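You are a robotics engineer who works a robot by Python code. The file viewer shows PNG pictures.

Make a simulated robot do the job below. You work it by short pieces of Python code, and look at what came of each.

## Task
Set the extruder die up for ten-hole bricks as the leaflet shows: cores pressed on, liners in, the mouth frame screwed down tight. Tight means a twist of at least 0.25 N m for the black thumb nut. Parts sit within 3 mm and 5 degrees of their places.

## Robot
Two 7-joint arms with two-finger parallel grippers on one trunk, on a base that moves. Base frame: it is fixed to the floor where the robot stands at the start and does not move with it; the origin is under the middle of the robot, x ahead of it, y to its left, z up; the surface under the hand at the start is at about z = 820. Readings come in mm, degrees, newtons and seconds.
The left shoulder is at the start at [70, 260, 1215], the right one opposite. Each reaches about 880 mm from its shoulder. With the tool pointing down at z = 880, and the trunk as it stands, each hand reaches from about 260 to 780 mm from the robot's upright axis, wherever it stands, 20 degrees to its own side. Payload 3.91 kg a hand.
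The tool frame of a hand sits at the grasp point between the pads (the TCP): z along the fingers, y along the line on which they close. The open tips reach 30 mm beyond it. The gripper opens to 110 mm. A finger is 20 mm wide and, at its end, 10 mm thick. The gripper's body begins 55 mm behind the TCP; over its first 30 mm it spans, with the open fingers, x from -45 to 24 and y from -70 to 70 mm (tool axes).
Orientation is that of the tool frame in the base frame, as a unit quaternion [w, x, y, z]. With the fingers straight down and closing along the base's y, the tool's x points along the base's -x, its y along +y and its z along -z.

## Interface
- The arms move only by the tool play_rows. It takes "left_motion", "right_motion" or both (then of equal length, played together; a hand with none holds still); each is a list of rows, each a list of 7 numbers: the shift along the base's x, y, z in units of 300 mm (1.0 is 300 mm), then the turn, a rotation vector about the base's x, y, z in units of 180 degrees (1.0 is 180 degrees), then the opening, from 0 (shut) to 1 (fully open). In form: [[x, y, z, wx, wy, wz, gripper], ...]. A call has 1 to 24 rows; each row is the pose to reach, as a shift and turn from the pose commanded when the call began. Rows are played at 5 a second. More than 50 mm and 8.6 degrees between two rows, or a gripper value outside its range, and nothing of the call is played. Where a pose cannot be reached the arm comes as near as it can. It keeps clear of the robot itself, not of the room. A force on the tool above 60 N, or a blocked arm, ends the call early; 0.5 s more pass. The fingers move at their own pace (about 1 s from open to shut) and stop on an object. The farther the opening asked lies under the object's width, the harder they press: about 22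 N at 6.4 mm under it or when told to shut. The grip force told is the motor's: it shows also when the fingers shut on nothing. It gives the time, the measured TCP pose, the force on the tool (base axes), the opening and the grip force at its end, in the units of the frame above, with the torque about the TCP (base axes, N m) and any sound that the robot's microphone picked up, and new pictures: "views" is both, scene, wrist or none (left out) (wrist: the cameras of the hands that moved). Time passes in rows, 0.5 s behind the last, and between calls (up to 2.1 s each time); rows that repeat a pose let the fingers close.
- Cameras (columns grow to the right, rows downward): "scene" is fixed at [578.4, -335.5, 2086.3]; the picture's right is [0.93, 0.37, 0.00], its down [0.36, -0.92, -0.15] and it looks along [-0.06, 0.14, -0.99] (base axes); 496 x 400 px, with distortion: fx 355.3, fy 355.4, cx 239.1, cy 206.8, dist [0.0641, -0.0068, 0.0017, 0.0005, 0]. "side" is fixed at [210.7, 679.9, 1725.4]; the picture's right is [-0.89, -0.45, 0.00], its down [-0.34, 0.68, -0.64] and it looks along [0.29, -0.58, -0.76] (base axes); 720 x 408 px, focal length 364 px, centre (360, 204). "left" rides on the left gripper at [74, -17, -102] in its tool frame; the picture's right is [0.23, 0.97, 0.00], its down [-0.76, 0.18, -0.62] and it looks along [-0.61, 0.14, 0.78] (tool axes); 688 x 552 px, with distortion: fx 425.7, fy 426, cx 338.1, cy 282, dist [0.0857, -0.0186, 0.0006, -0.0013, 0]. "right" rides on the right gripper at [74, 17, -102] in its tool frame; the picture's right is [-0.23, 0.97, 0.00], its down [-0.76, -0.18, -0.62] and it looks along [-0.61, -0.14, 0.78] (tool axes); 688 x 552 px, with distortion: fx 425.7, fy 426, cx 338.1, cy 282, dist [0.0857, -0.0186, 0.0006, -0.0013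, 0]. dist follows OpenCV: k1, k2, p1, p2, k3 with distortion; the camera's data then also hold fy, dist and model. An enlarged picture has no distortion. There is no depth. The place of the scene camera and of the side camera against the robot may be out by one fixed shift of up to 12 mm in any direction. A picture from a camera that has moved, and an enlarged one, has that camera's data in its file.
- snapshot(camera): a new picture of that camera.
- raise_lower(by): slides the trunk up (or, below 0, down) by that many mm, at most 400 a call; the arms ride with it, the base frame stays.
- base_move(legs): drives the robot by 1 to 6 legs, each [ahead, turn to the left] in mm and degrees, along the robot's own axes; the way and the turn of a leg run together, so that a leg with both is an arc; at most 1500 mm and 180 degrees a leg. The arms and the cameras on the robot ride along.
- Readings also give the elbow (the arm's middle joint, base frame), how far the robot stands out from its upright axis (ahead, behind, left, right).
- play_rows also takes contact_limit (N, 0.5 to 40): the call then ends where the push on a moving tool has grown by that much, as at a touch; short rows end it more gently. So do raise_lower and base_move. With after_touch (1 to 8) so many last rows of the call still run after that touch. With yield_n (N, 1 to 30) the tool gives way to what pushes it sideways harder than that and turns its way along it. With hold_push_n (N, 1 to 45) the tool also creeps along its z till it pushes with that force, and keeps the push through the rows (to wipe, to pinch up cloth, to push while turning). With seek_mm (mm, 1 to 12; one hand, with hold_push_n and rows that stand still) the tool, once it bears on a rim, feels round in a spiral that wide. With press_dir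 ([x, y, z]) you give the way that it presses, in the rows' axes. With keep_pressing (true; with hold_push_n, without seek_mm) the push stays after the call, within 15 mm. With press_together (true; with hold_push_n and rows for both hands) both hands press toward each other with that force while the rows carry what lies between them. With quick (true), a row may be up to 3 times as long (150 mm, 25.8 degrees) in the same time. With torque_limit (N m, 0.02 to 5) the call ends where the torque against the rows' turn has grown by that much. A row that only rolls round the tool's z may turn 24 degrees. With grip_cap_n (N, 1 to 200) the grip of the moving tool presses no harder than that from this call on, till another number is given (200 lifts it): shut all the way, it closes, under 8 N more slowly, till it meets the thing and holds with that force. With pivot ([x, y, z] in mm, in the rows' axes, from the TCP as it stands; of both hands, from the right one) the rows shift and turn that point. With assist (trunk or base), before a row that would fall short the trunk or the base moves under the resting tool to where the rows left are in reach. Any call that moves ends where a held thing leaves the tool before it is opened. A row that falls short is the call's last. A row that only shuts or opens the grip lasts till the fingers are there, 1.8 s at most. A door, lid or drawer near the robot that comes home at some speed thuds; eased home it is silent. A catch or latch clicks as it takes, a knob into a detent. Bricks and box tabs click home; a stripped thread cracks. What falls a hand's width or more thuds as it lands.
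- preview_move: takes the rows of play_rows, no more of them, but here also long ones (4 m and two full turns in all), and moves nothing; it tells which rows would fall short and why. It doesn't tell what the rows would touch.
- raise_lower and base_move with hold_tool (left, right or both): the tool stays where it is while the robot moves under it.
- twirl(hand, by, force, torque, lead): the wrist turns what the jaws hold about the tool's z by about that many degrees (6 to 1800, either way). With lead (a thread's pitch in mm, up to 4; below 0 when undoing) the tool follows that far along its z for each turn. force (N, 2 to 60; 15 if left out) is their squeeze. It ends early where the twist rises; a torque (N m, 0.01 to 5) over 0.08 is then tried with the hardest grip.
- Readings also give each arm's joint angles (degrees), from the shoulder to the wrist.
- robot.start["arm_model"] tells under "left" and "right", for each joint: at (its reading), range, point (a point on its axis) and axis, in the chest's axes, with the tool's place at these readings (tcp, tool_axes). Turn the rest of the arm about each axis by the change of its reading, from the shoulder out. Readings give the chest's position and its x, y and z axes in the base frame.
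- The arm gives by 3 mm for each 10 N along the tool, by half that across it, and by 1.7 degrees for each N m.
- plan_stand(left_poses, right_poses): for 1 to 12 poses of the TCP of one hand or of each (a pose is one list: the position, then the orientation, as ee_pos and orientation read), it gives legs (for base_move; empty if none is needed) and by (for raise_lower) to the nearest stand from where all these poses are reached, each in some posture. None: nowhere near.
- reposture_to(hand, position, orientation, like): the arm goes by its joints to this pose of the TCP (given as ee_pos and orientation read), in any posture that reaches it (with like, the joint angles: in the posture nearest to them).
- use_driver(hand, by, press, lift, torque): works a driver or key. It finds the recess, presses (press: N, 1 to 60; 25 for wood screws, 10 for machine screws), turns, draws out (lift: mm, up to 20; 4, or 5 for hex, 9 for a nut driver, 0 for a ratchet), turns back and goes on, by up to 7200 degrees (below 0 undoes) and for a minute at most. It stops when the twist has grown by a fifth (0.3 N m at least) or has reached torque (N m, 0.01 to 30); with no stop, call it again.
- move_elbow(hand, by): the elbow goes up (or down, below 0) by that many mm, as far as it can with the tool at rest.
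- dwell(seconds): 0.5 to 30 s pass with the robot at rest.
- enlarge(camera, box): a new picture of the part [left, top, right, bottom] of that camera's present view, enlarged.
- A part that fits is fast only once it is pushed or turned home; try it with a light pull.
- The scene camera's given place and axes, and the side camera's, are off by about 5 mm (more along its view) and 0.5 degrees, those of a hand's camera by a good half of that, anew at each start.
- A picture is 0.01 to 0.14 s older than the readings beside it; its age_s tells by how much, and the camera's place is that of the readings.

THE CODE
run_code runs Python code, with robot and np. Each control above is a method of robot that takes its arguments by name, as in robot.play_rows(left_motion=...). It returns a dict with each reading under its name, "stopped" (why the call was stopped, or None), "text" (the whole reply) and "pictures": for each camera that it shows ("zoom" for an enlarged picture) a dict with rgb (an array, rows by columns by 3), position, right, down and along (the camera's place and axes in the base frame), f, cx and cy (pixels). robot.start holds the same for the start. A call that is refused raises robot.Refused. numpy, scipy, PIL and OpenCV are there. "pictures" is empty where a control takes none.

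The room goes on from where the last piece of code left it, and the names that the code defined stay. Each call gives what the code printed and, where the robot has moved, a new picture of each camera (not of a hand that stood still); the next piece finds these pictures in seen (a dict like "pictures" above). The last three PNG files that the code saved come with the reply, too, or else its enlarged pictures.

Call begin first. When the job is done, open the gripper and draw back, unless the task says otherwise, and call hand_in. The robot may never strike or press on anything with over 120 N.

Request:
begin()

```text
The code runs in /workdir/runs/start0.
time_s: 0.0
left_ee_pos: [604.2, 192.3, 1186.0]
left_orientation: [0.001, 0.0, 1.0, 0.0]
left_contact_force: [-0.1, 0.7, -0.2]
left_wrist_torque: [-0.01, 0.01, 0.01]
left_width: 110.1
left_finger_force: 0.0
left_joint angles: [127.3, 10.3, -122.7, 67.1, -83.6, 42.9, 138.3]
left_elbow: [379.9, 303.5, 1428.4]
right_ee_pos: [350.4, -164.1, 1198.2]
right_orientation: [0.001, 0.001, 1.0, 0.001]
right_contact_force: [-0.4, -0.8, -0.1]
right_wrist_torque: [0.01, -0.01, -0.03]
right_width: 110.1
right_finger_force: 0.1
right_joint angles: [133.1, 28.7, -86.9, 131.8, -79.8, 43.6, -161.7]
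right_elbow: [321.7, -415.8, 1453.5]
trunk travel left (down, up): [-725.0, 215.0]
robot x, y, heading: [-1.2, -5.6, 0.1]
stands out: [657.0, 284.0, 386.0, 478.0]
chest position: [0.4, -0.4, 1214.7]
chest axes: [[1.0, 0.0, -0.0002], [0.0, 1.0, 0.0], [0.0002, 0.0, 1.0]]
at 0 s; pictures: scene, right, left, side
```

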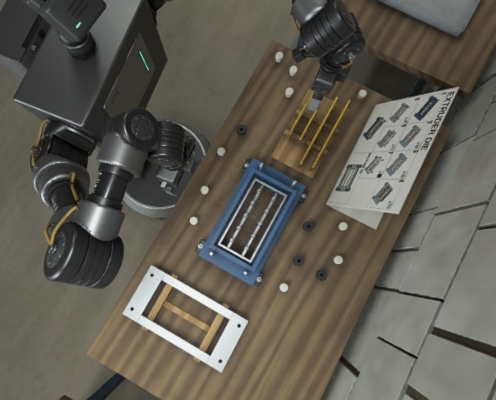

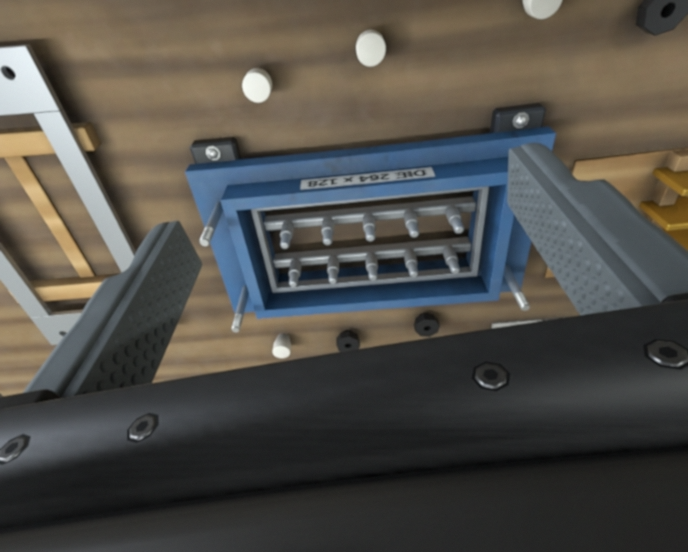

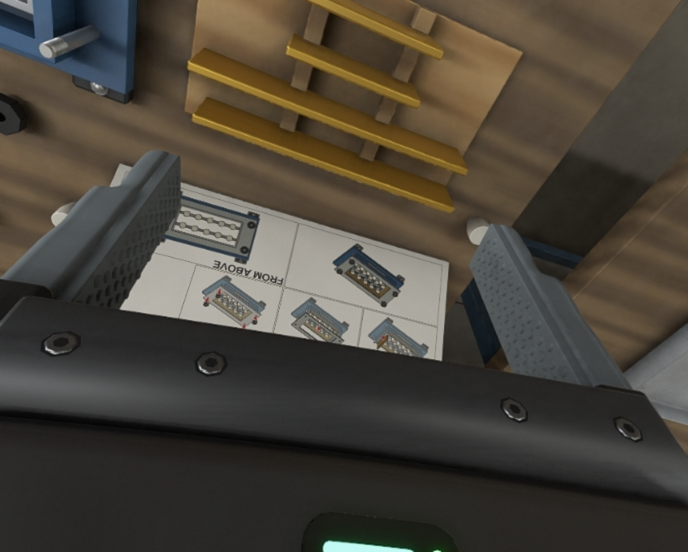

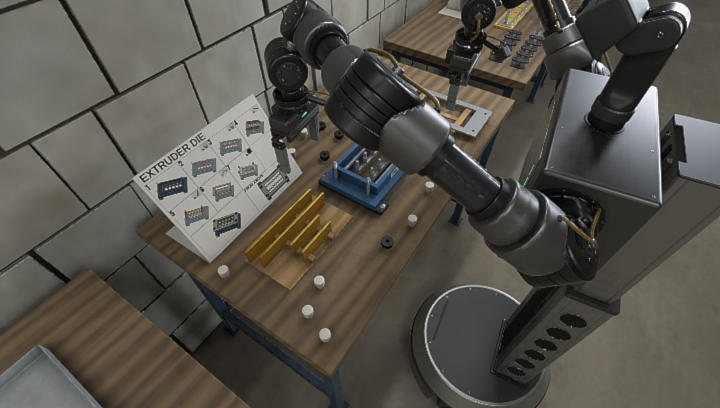

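```python
from PIL import Image
import cv2, json
def save(p, name, s=1):
    im=Image.fromarray(p['rgb'])
    if s!=1: im=im.resize((int(im.width*s),int(im.height*s)),Image.LANCZOS)
    im.save(name)
r=robot.enlarge(camera='side',box=[130,85,310,265]); print(r['text']); save(r['pictures']['zoom'],'a.png')
r=robot.enlarge(camera='scene',box=[320,80,470,230]); save(r['pictures']['zoom'],'b.png')
r=robot.enlarge(camera='scene',box=[110,30,390,390]); save(r['pictures']['zoom'],'c.png')
print({k:(v if k!='rgb' else v.shape) for k,v in r['pictures']['zoom'].items()})
print(robot.start.keys())
print(robot.start['arm_model'])
```

```text
2.27 times; it has an f, cx and cy of its own
{'position': array([ 578.4, -335.5, 2086.3]), 'right': array([0.9294, 0.3691, 0.    ]), 'down': array([ 0.3647, -0.9183, -0.1538]), 'along': array([-0.0568,  0.1429, -0.9881]), 'f': 395.4, 'cx': 236.2, 'cy': 194.1, 'age_s': 0.033, 'rgb': (394, 496, 3)}
dict_keys(['stopped', 'text', 'time_s', 'left_ee_pos', 'left_orientation', 'left_contact_force', 'left_wrist_torque', 'left_width', 'left_finger_force', 'left_joint angles', 'left_elbow', 'right_ee_pos', 'right_orientation', 'right_contact_force', 'right_wrist_torque', 'right_width', 'right_finger_force', 'right_joint angles', 'right_elbow', 'trunk travel left (down, up)', 'robot x, y, heading', 'stands out', 'chest position', 'chest axes', 'pictures', 'arm_model'])
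{'left': {'at': [127.33, 10.33, -122.74, 67.08, -83.65, 42.9, 138.33], 'range': [[-66.0, 170.0], [-23.0, 147.0], [-147.0, 147.0], [2.0, 144.0], [-84.0, 84.0], [-115.0, 115.0], [-172.0, 172.0]], 'point': [[69.8, 187.8, 0.1], [69.8, 260.2, 0.1], [158.6, 280.5, 67.8], [379.6, 302.4, 215.4], [563.0, 156.8, 218.1], [602.5, 191.9, 161.3], [602.6, 191.8, 106.3]], 'axis': [[0.0, -1.0, 0.0], [-0.6065, 0.0, 0.795], [-0.7822, -0.1793, -0.5967], [0.4331, 0.5321, -0.7276], [-0.546, -0.4874, -0.6814], [-0.6649, 0.747, -0.0015], [-0.0017, 0.0005, 1.0]], 'slides': [False, False, False, False, False, False, False], 'tcp': [602.9, 191.8, -28.7], 'tool_axes': [[-1.0, 0.0, -0.0017], [0.0, 1.0, -0.0005], [0.0017, -0.0005, -1.0]]}, 'right': {'at': [133.06, 28.71, -86.92, 131.8, -79.84, 43.58, -161.72], 'range': [[-66.0, 170.0], [-23.0, 147.0], [-147.0, 147.0], [2.0, 144.0], [-84.0, 84.0], [-115.0, 115.0], [-172.0, 172.0]], 'point': [[69.8, -187.8, 0.1], [69.8, -260.1, 0.1], [142.5, -314.6, 68.1], [322.0, -414.7, 238.1], [298.5, -181.9, 230.3], [349.3, -165.0, 174.3], [349.4, -164.9, 119.3]], 'axis': [[0.0, -1.0, 0.0], [0.6829, 0.0, -0.7306], [0.6407, -0.4804, 0.5989], [-0.7007, -0.0471, 0.7119], [0.6868, 0.2256, 0.6909], [-0.3138, 0.9495, 0.0018], [0.0015, 0.0024, -1.0]], 'slides': [False, False, False, False, False, False, False], 'tcp': [349.6, -164.5, -15.7], 'tool_axes': [[-1.0, -0.0001, -0.0015], [-0.0001, 1.0, 0.0024], [0.0015, 0.0024, -1.0]]}}
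at 0 s; pictures: a.png, b.png, c.png
```

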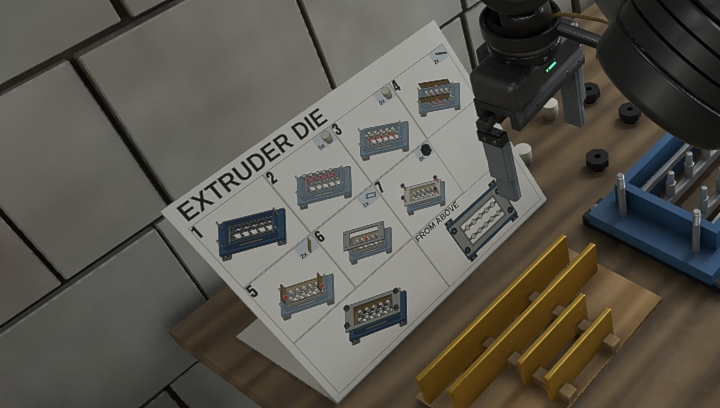

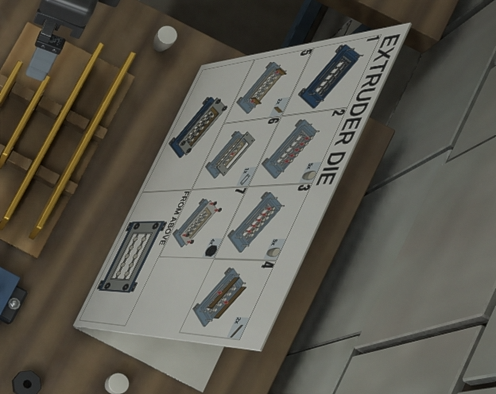

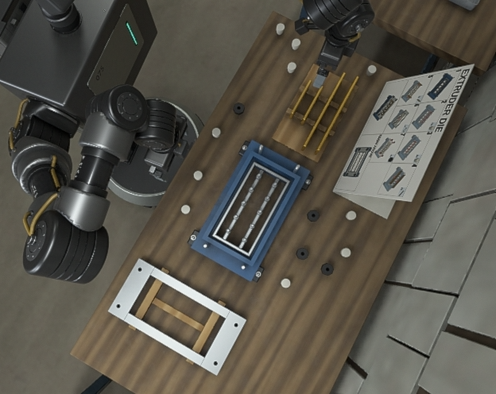

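```python
r=robot.enlarge(camera='side',box=[170,125,260,185]); print(r['text']); save(r['pictures']['zoom'],'a.png',1.5)
r=robot.enlarge(camera='side',box=[200,95,290,155]); save(r['pictures']['zoom'],'b.png',1.5)
r=robot.enlarge(camera='side',box=[205,150,305,215]); save(r['pictures']['zoom'],'c.png',1.5)
```

```text
6.80 times; it has an f, cx and cy of its own
at 0 s; pictures: a.png, b.png, c.png
```

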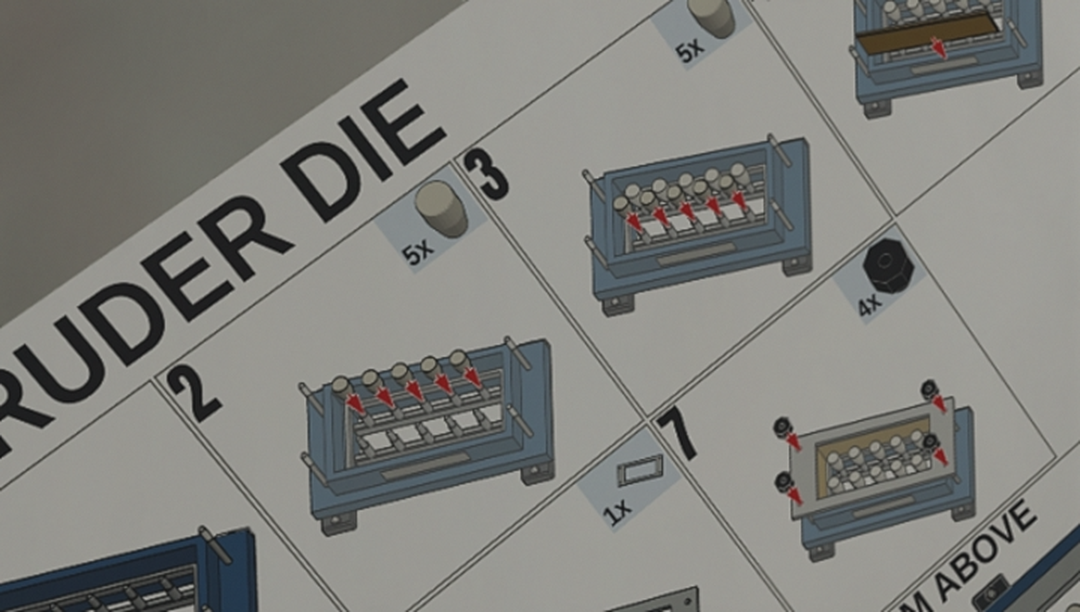

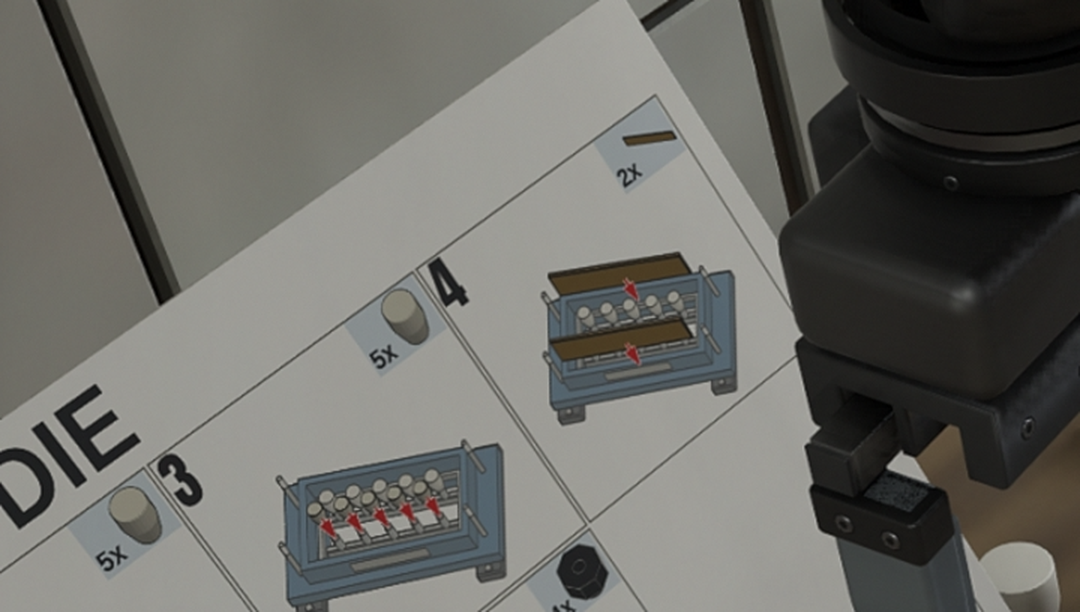

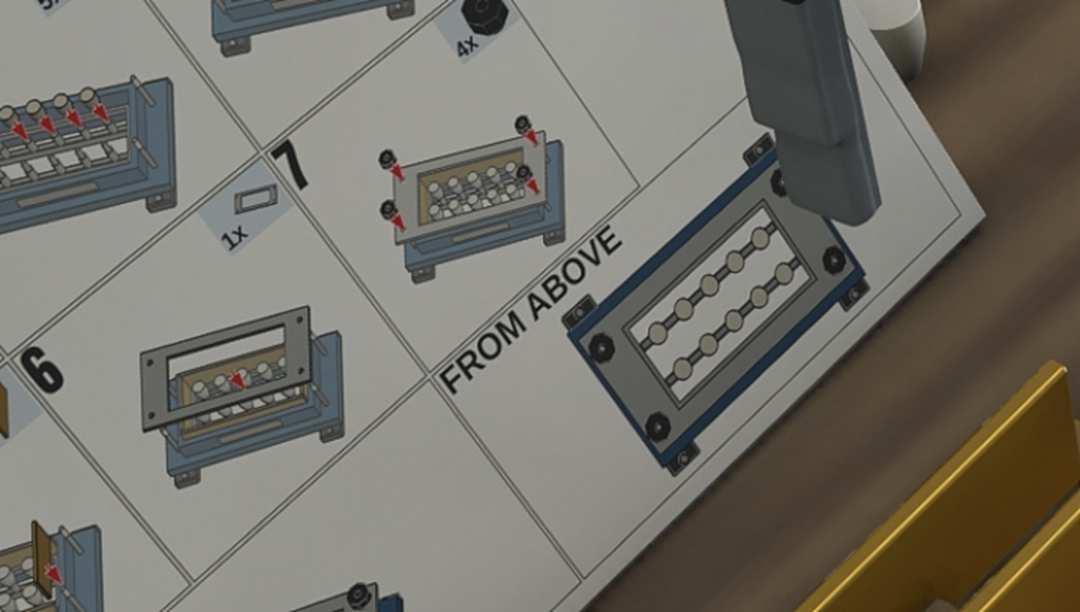

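```python
r=robot.enlarge(camera='side',box=[150,170,250,240]); print(r['text']); save(r['pictures']['zoom'],'a.png',1.5)
r=robot.enlarge(camera='right',box=[170,90,570,360]); save(r['pictures']['zoom'],'b.png',1.5)
r=robot.enlarge(camera='side',box=[230,130,450,350]); save(r['pictures']['zoom'],'c.png',1.5)
```

```text
5.83 times; it has an f, cx and cy of its own
at 0 s; pictures: a.png, b.png, c.png
```

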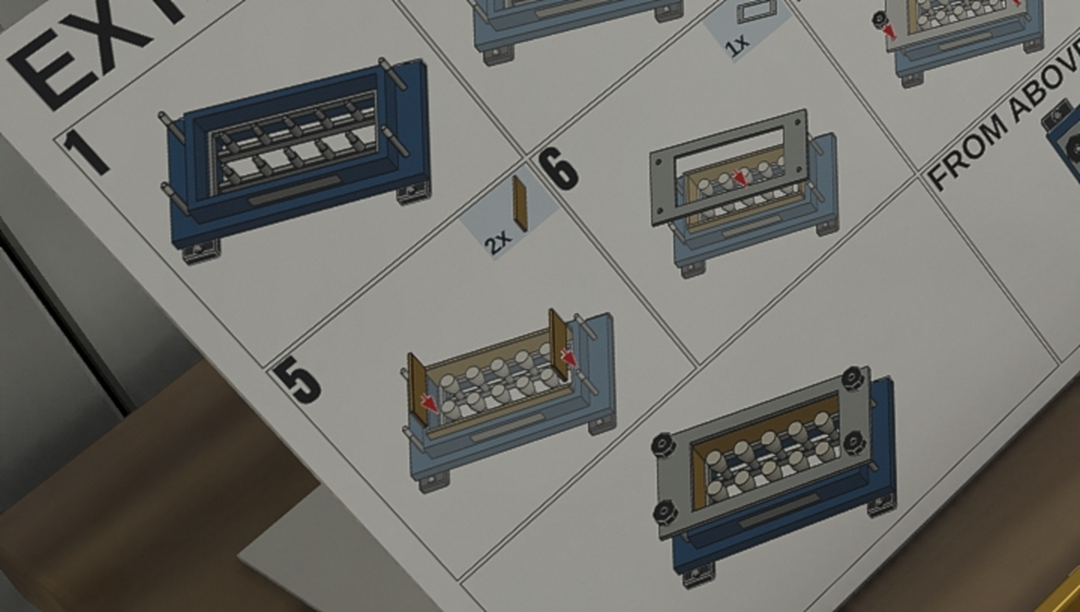

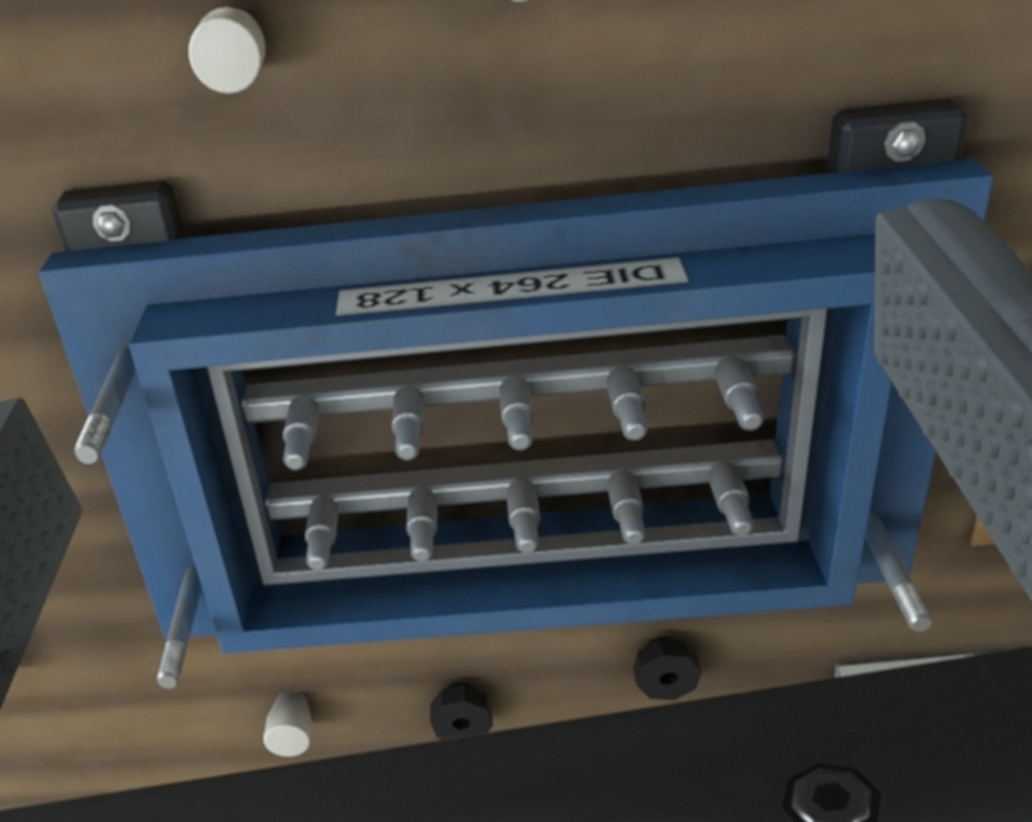

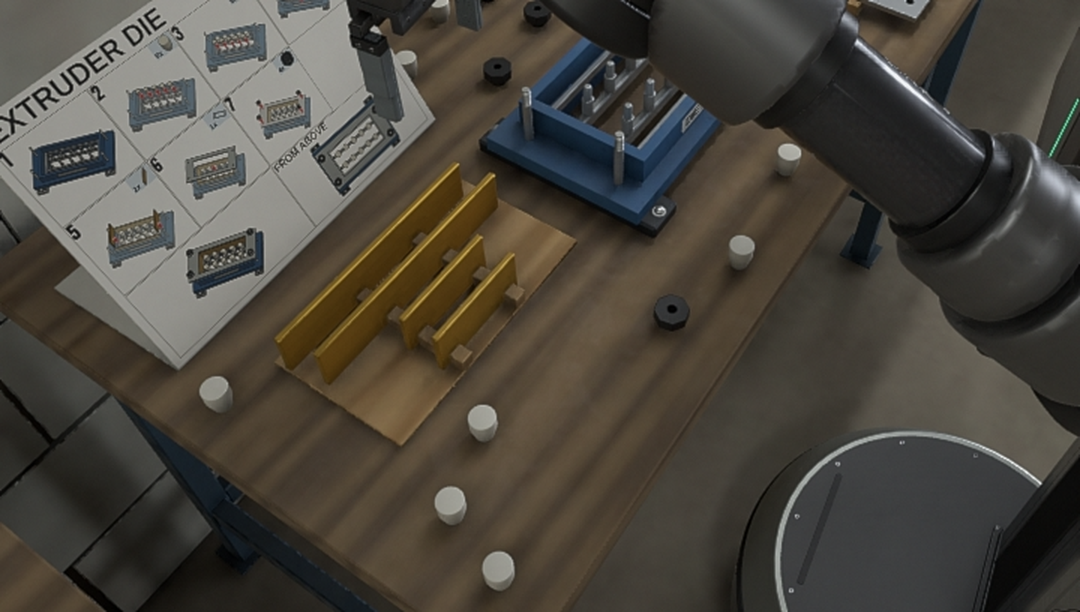

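```python
from scipy.spatial.transform import Rotation as Rot
S=robot.start['pictures']
for k,p in S.items(): print(k,{a:(b if a!='rgb' else b.shape) for a,b in p.items()})
def Kd(p):
    K=np.array([[p['f'],0,p['cx']],[0,p.get('fy',p['f']),p['cy']],[0,0,1.]])
    d=np.array(p.get('dist',[0,0,0,0,0]),float)
    return K,d
def Rc(p):
    M=np.array([p['right'],p['down'],p['along']],float)
    U,_,Vt=np.linalg.svd(M); return U@Vt
def ray(p,u,v):
    K,d=Kd(p)
    n=cv2.undistortPoints(np.array([[[u,v]]],float),K,d)[0,0]
    w=Rc(p).T@np.array([n[0],n[1],1.]); return np.array(p['position'],float), w/np.linalg.norm(w)
def onz(p,u,v,z):
    o,w=ray(p,u,v); return o+w*(z-o[2])/w[2]
def proj(p,X):
    X=np.atleast_2d(np.array(X,float)); K,d=Kd(p)
    Xc=(X-np.array(p['position']))@Rc(p).T
    uv,_=cv2.projectPoints(Xc,np.zeros(3),np.zeros(3),K,d); return uv[:,0,:]
def tri(obs):
    A=np.zeros((3,3));b=np.zeros(3);rs=[]
    for p,u,v in obs:
        o,w=ray(p,u,v);M=np.eye(3)-np.outer(w,w);A+=M;b+=M@o;rs.append((o,M))
    X=np.linalg.solve(A,b); return X,[float(np.linalg.norm(M@(X-o))) for o,M in rs]
np.set_printoptions(precision=1,suppress=True,linewidth=160)
for uv in [(278,57),(293,71),(289,92),(362,94),(220,152),(204,190),(193,221),(343,227),(338,260),(284,288)]:
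    print('core',onz(S['scene'],*uv,850))
for uv in [(241,130),(309,226),(298,260),(321,274)]:
    print('nut',onz(S['scene'],*uv,835))
for uv in [(152,266),(248,320),(222,372),(123,313)]:
    print('frame',onz(S['scene'],*uv,850))
for uv in [(251,158),(306,186),(254,286),(197,252)]:
    print('die',onz(S['scene'],*uv,850))
print(tri([(S['scene'],204,190),(S['right'],370.5,48.5)]))
print(tri([(S['scene'],193,221),(S['right'],256.5,86)]))
print(tri([(S['scene'],284,288),(S['right'],281,351)]))
```

```text
scene {'position': array([ 578.4, -335.5, 2086.3]), 'right': array([0.9294, 0.3691, 0.    ]), 'down': array([ 0.3647, -0.9183, -0.1538]), 'along': array([-0.0568,  0.1429, -0.9881]), 'f': 355.3, 'cx': 239.1, 'cy': 206.8, 'fy': 355.4, 'dist': array([ 0.0641, -0.0068,  0.0017,  0.0005,  0.    ]), 'model': 'radial', 'age_s': 0.033, 'rgb': (400, 496, 3)}
right {'position': array([ 274.4, -147.9, 1302.4]), 'right': array([0.2266, 0.974 , 0.0026]), 'down': array([ 0.7605, -0.1786,  0.6243]), 'along': array([ 0.6085, -0.1395, -0.7812]), 'f': 425.7, 'cx': 338.1, 'cy': 282.0, 'fy': 426.0, 'dist': array([ 0.0857, -0.0186,  0.0006, -0.0013,  0.    ]), 'model': 'radial', 'age_s': 0.04, 'rgb': (552, 688, 3)}
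left {'position': array([ 529.5,  175. , 1288.8]), 'right': array([-0.2277,  0.9737,  0.    ]), 'down': array([0.7615, 0.1781, 0.6233]), 'along': array([ 0.6069,  0.142 , -0.782 ]), 'f': 425.7, 'cx': 338.1, 'cy': 282.0, 'fy': 426.0, 'dist': array([ 0.0857, -0.0186,  0.0006, -0.0013,  0.    ]), 'model': 'radial', 'age_s': 0.034, 'rgb': (552, 688, 3)}
side {'position': array([ 210.7,  679.9, 1725.4]), 'right': array([-0.8929, -0.4503,  0.    ]), 'down': array([-0.3441,  0.6824, -0.6449]), 'along': array([ 0.2904, -0.5759, -0.7642]), 'f': 364.2, 'cx': 360.0, 'cy': 204.0, 'age_s': 0.023, 'rgb': (408, 720, 3)}
core [433.3 422.2 850. ]
core [504.8 390.8 850. ]
core [520.1 308.8 850. ]
core [770.6 397.3 850. ]
core [369.6   3.7 850. ]
core [ 369.4 -146.6  850. ]
core [ 376.1 -262.8  850. ]
core [868.5 -89.4 850. ]
core [ 889.3 -202.7  850. ]
core [ 751.1 -358.8  850. ]
nut [407.4 113.9 835. ]
nut [ 760.6 -127.1  835. ]
nut [ 765.3 -252.6  835. ]
nut [ 854.6 -267.8  835. ]
frame [ 306.4 -456.3  850. ]
frame [ 675.6 -500.2  850. ]
frame [ 655.5 -680.   850. ]
frame [ 280.2 -630.9  850. ]
die [481.6  24.1 850. ]
die [700.2   0.3 850. ]
die [ 654.5 -390.4  850. ]
die [ 430.7 -356.6  850. ]
(array([ 366.3, -139. ,  824.6]), [3.8280837377355814, 3.8280837377355525])
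(array([ 373.2, -259.1,  822.6]), [2.659258159096287, 2.6592581590963094])
(array([ 754.7, -356.1,  834.2]), [3.4137205194841616, 3.413720519484087])
at 0 s; pictures: none, as the robot has not moved
```

```python
ST={'r':robot.start}
def upd(r):
    if 'left_ee_pos' in r or 'right_ee_pos' in r:
        d=dict(ST['r']); d.update(r); ST['r']=d
    return r
def q2R(q): return Rot.from_quat([q[1],q[2],q[3],q[0]])
def R2q(R):
    q=R.as_quat(); return [float(q[3]),float(q[0]),float(q[1]),float(q[2])]
def pos(h): return np.array(ST['r'][h+'_ee_pos'],float)
def ori(h): return q2R(ST['r'][h+'_orientation'])
DOWN=Rot.from_matrix(np.diag([-1.,1,-1]))
def Rd(yaw=0,pitch=0,roll=0):
    # yaw about base z; pitch about the tool's closing axis (+: fingers lean toward the yawed +x); roll about yawed x
    return Rot.from_euler('z',yaw,degrees=True)*Rot.from_euler('y',-pitch,degrees=True)*Rot.from_euler('x',roll,degrees=True)*DOWN
def ypr(R):
    e=(R*DOWN.inv()).as_euler('ZYX',degrees=True); return np.array([e[0],-e[1],e[2]])
GR={'left':1.0,'right':1.0}
def brief(h):
    r=ST['r']
    print(h,'t',r['time_s'],'p',pos(h),'ypr',ypr(ori(h)),'F',np.array(r[h+'_contact_force']),'T',list(r[h+'_wrist_torque']),'w',r[h+'_width'],'gf',r[h+'_finger_force'],'J',np.round(r[h+'_joint angles']).astype(int),'stop',r.get('stopped'))
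def mkrows(dp,rv,g,step=40,astep=7.5,nmin=1):
    n=max(nmin,int(np.ceil(np.linalg.norm(dp)/step-1e-6)),int(np.ceil(np.degrees(np.linalg.norm(rv))/astep-1e-6)))
    return [[*(np.array(dp)*(i/n)/300),*(np.array(rv)*(i/n)/np.pi),g] for i in range(1,n+1)]
def fl(rows): return [[float(x) for x in r] for r in rows]
def play(h,rows,**kw):
    r=upd(robot.play_rows(**{h+'_motion':fl(rows)},**kw)); return r
def rel(h,dp=(0,0,0),rv=(0,0,0),g=None,step=40,astep=7.5,hold=0,q=False,**kw):
    if g is not None: GR[h]=g
    dp=np.array(dp,float); rv=np.array(rv,float)
    n=len(mkrows(dp,rv,0,step,astep)); k=int(np.ceil(n/(24-hold)))
    for i in range(k):
        rows=mkrows(dp/k,rv/k,GR[h],step,astep)
        if i==k-1: rows+= [rows[-1]]*hold
        r=play(h,rows,**kw)
        if r['stopped']: break
    if not q or r['stopped']: brief(h)
    return r
def go(h,p=None,R=None,g=None,**kw):
    dp=np.zeros(3) if p is None else np.array(p,float)-pos(h)
    rv=np.zeros(3) if R is None else (R*ori(h).inv()).as_rotvec()
    return rel(h,dp,rv,g,**kw)
def prev(h,p,R=None):
    dp=np.array(p,float)-pos(h); rv=np.zeros(3) if R is None else (R*ori(h).inv()).as_rotvec()
    r=robot.preview_move(**{h+'_motion':fl([[*(dp/300),*(rv/np.pi),GR[h]]])}); print(r['text']); return r
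V={}
def snap(h,name=None):
    r=robot.snapshot(camera=h); p=r['pictures'][h]
    if h in('left','right'): p['tp']=pos(h); p['tR']=ori(h); p['hand']=h
    if name: V[name]=p
    return p
def zoom(h,box,name=None):
    r=robot.enlarge(camera=h,box=[int(b) for b in box]); p=r['pictures']['zoom']
    if h in('left','right'): p['tp']=pos(h); p['tR']=ori(h); p['hand']=h
    if name: V[name]=p
    return p
prev('right',[450,-180,1030],Rd(0))
r=go('right',[450,-180,1030],Rd(0)); print(r['text'])
p=snap('right','r1'); save(p,'a.png',1.5)
```

```text
every row is in reach
right t 2.1 p [ 448.8 -182.6 1030. ] ypr [-0.1  0.1  0.2] F [-0.4 -0.9 -0.1] T [0.0, 0.03, 0.0] w 110.1 gf 0.0 J [ 136   12 -146  123  -32   19 -173] stop None
time_s: 2.1
left_ee_pos: [604.1, 191.8, 1186.1]
left_orientation: [0.001, 0.0, 1.0, 0.0]
left_contact_force: [-0.3, 0.9, -0.2]
left_wrist_torque: [0.03, -0.03, 0.03]
left_width: 110.1
left_finger_force: 0.1
left_joint angles: [127.3, 10.3, -122.8, 67.0, -83.6, 42.9, 138.3]
left_elbow: [379.9, 303.5, 1428.4]
right_ee_pos: [448.8, -182.6, 1030.0]
right_orientation: [0.001, 0.001, 1.0, 0.002]
right_contact_force: [-0.4, -0.9, -0.1]
right_wrist_torque: [0.0, 0.03, 0.0]
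right_width: 110.1
right_finger_force: 0.0
right_joint angles: [136.2, 11.9, -146.2, 122.7, -32.4, 19.1, -172.6]
right_elbow: [346.2, -321.1, 1468.0]
right joints allow a turn about the tool's z of: [350.0, 0.0]
trunk travel left (down, up): [-725.0, 215.0]
robot x, y, heading: [-1.2, -5.6, 0.1]
stands out: [657.0, 284.0, 385.0, 394.0]
chest position: [-0.0, -0.8, 1215.1]
chest axes: [[1.0, -0.0002, 0.0002], [0.0002, 1.0, 0.0003], [-0.0002, -0.0003, 1.0]]
at 2 s; pictures: scene, right, side, a.png
```

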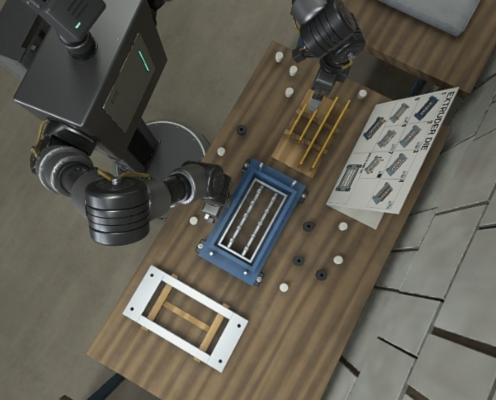

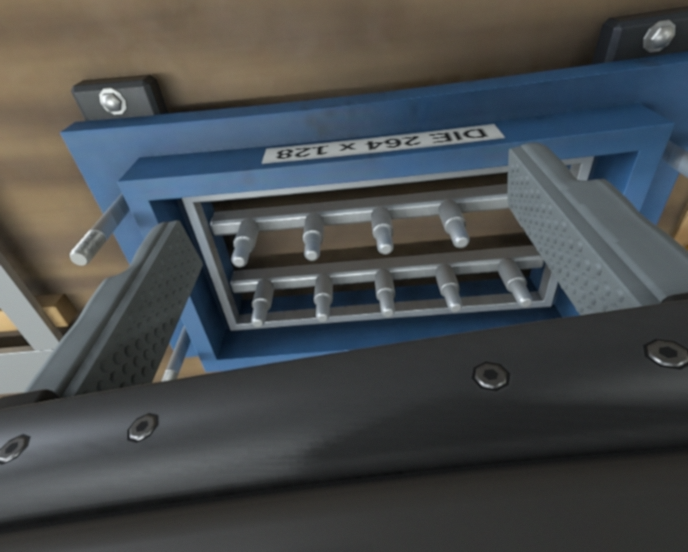

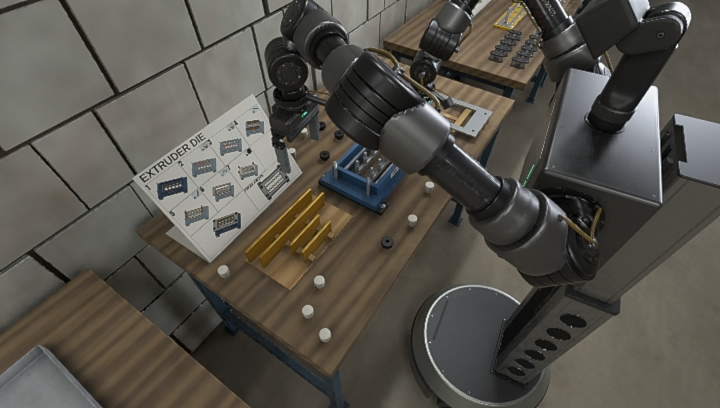

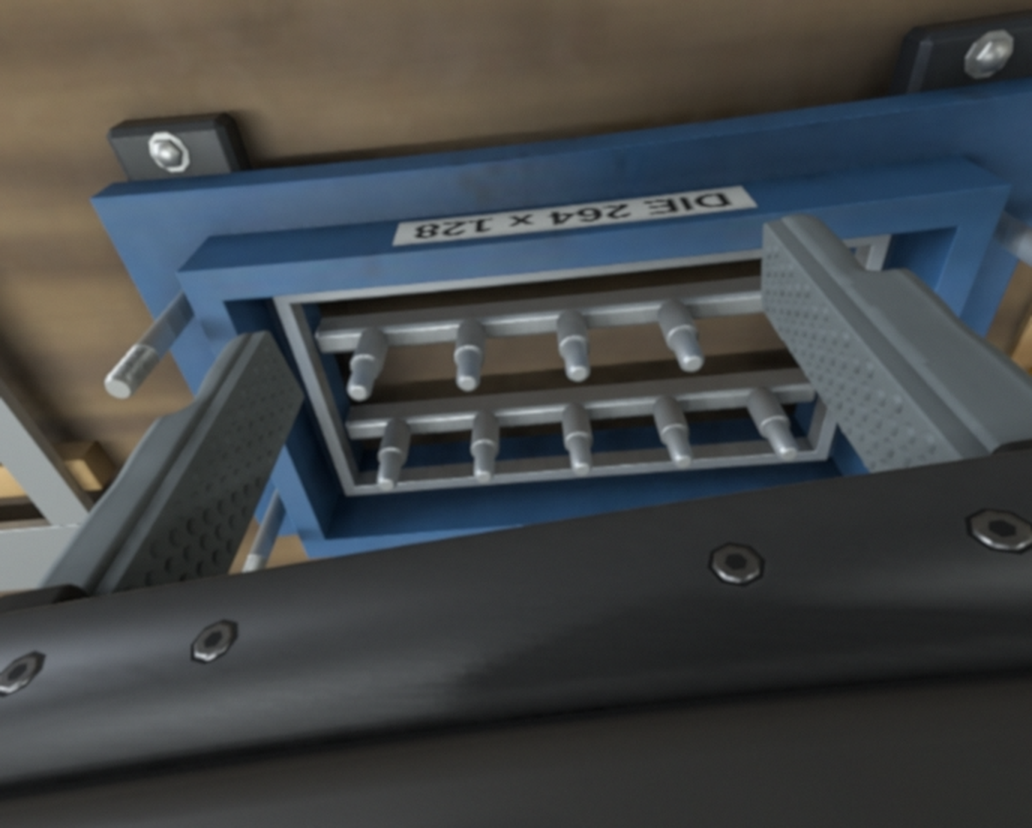

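```python
def viewpose(T,yaw,h=170,back=35):
    f=np.array([np.cos(np.radians(yaw)),np.sin(np.radians(yaw)),0])
    return np.array(T,float)-f*back+np.array([0,0,h]),Rd(yaw)
T=[565,-180,870]
go('right',*viewpose(T,-8,200,25)); snap('right','r2')
go('right',*viewpose(T,-50,200,25)); snap('right','r3')
go('right',*viewpose(T,-98,200,25)); snap('right','r4')
for n,k in zip('abc',['r2','r3','r4']): save(V[k],n+'.png',1.5)
```

```text
right t 2.9 p [ 477.  -178.8 1044.3] ypr [-3.1  0.2 -0.3] F [ 0.3 -0.4  0. ] T [-0.01, 0.01, -0.02] w 110.1 gf 0.1 J [ 136   11 -146  117  -34   24 -172] stop None
right t 4.9 p [ 548.4 -158.5 1071.1] ypr [-49.8  -0.    0.1] F [ 0.5 -0.3 -0.6] T [-0.01, 0.02, 0.0] w 110.1 gf 0.1 J [ 126   14 -130   97  -55   32 -140] stop None
right t 6.8 p [ 569.6 -156.4 1069.5] ypr [-98.3   0.1   0.2] F [-1.1 -0.1  0.4] T [-0.02, 0.02, 0.01] w 110.1 gf 0.0 J [ 120   14 -122   89  -67   30  -99] stop None
at 7 s; pictures: scene, right, side, a.png, b.png, c.png
```

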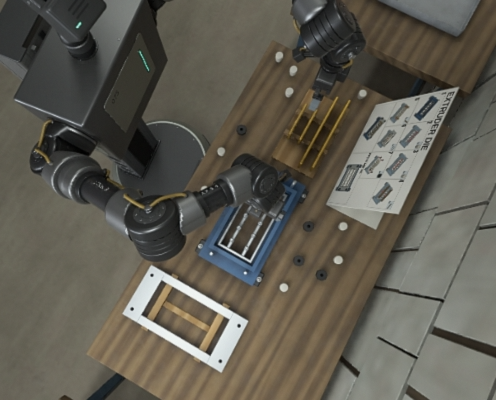

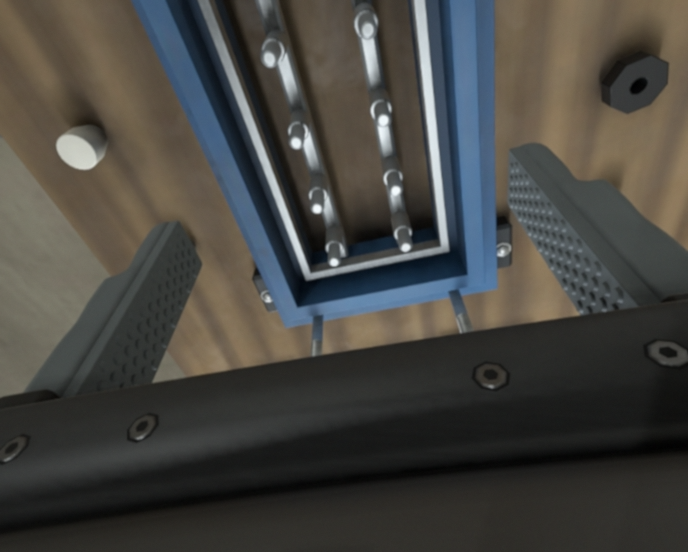

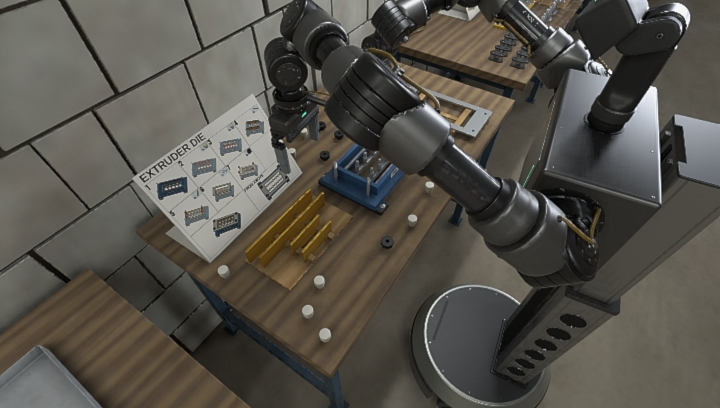

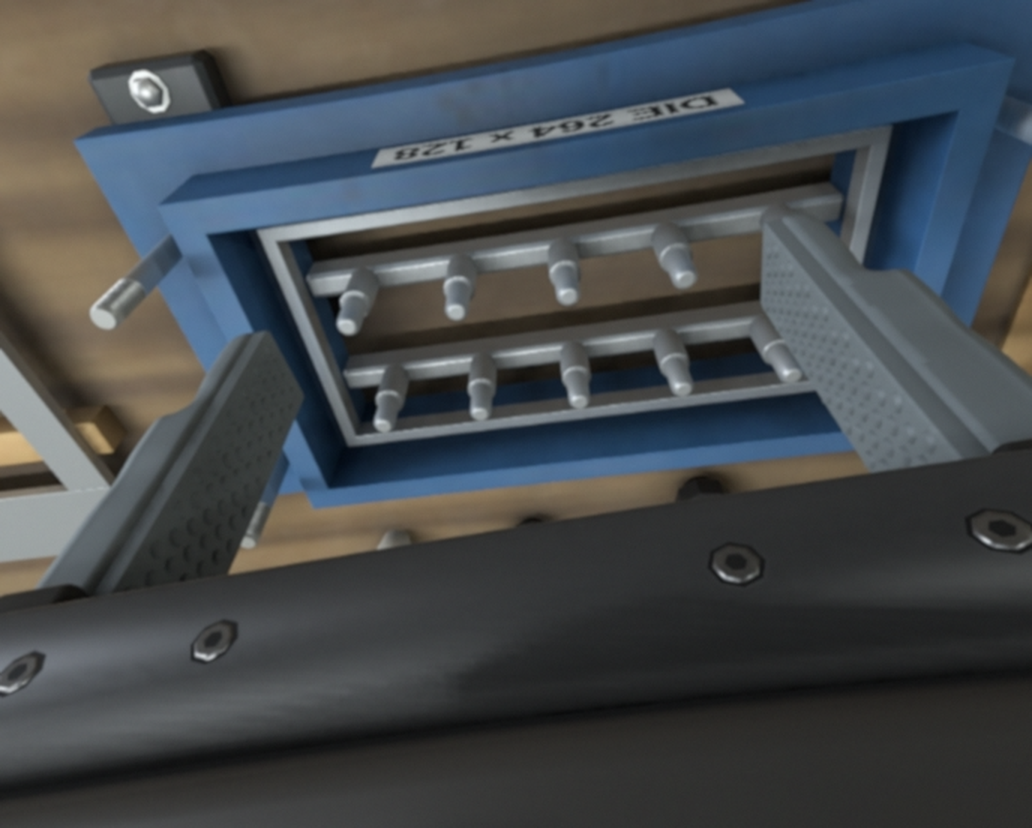

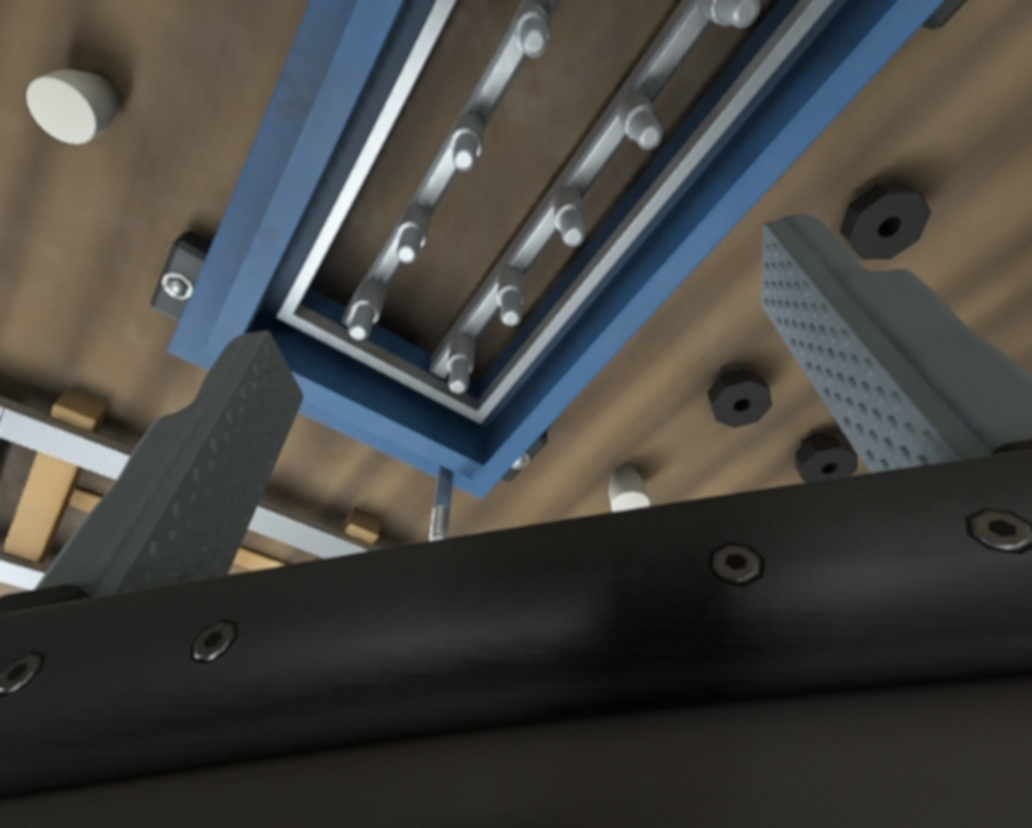

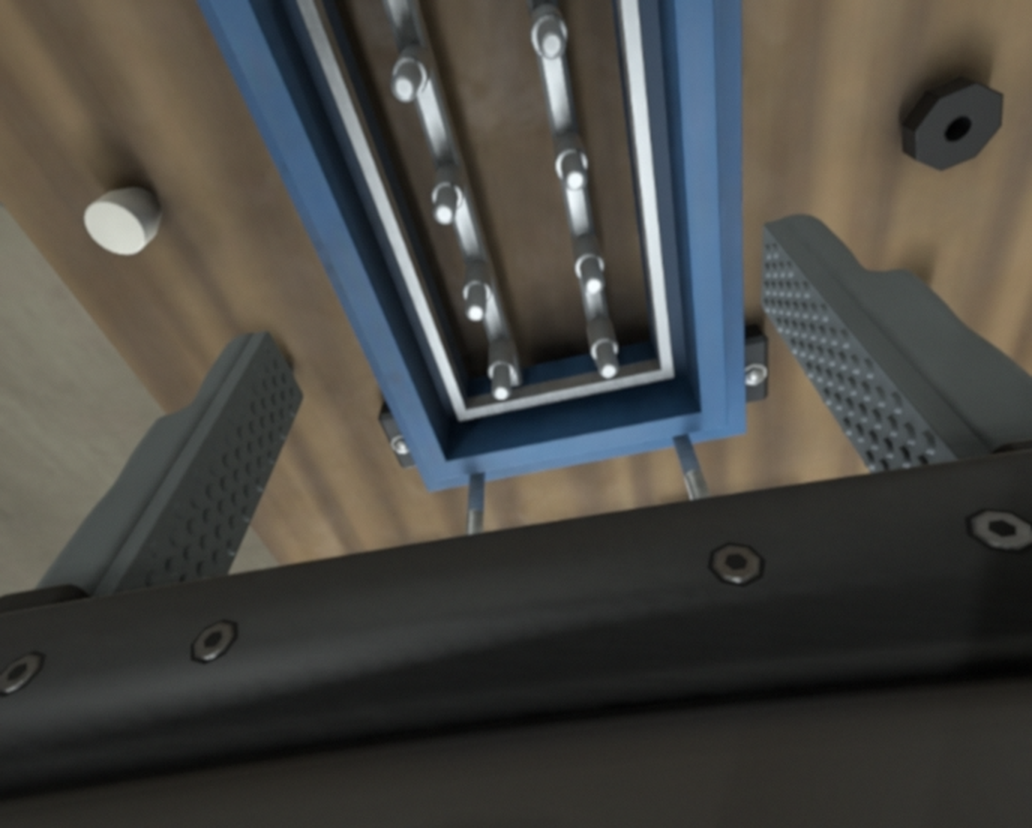

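```python
STD=('time_s','left_ee_pos','left_orientation','left_contact_force','left_wrist_torque','left_width','left_finger_force','left_joint angles','left_elbow','right_ee_pos','right_orientation','right_contact_force','right_wrist_torque','right_width','right_finger_force','right_joint angles','right_elbow','trunk travel','robot x, y','stands out','chest position','chest axes','right joints allow','left joints allow')
def extra(r):
    for l in r['text'].split('\n'):
        if l.strip() and not l.startswith(STD): print('   !',l)
def upd(r):
    if 'left_ee_pos' in r or 'right_ee_pos' in r:
        d=dict(ST['r']); d.update(r); ST['r']=d
    extra(r)
    return r
T=[565,-180,870]
go('right',*viewpose(T,-140,200,45)); snap('right','r5')
go('right',*viewpose(T,-188,200,45)); snap('right','r6')
go('right',*viewpose(T,-240,200,45)); snap('right','r7')
for n,k in zip('abc',['r5','r6','r7']): save(V[k],n+'.png',1.5)
```

```text
right t 8.4 p [ 600.5 -151.6 1071. ] ypr [-139.9   -0.1   -0.3] F [-0.3 -0.1  0.5] T [-0.01, -0.01, 0.02] w 110.1 gf 0.0 J [ 118   11 -122   79  -70   32  -64] stop None
right t 10.3 p [ 608.  -186.1 1069. ] ypr [172.    0.1   0.2] F [ 1.   0.  -0.1] T [0.0, -0.02, -0.03] w 110.1 gf 0.1 J [ 117   14 -122   77  -72   31  -21] stop None
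right t 12.3 p [ 590.  -217.6 1070.3] ypr [119.8  -0.3   0.1] F [0.5 0.  1.4] T [-0.02, -0.04, -0.03] w 110.1 gf 0.0 J [ 118   20 -121   85  -73   28   32] stop None
at 12 s; pictures: scene, right, side, a.png, b.png, c.png
```

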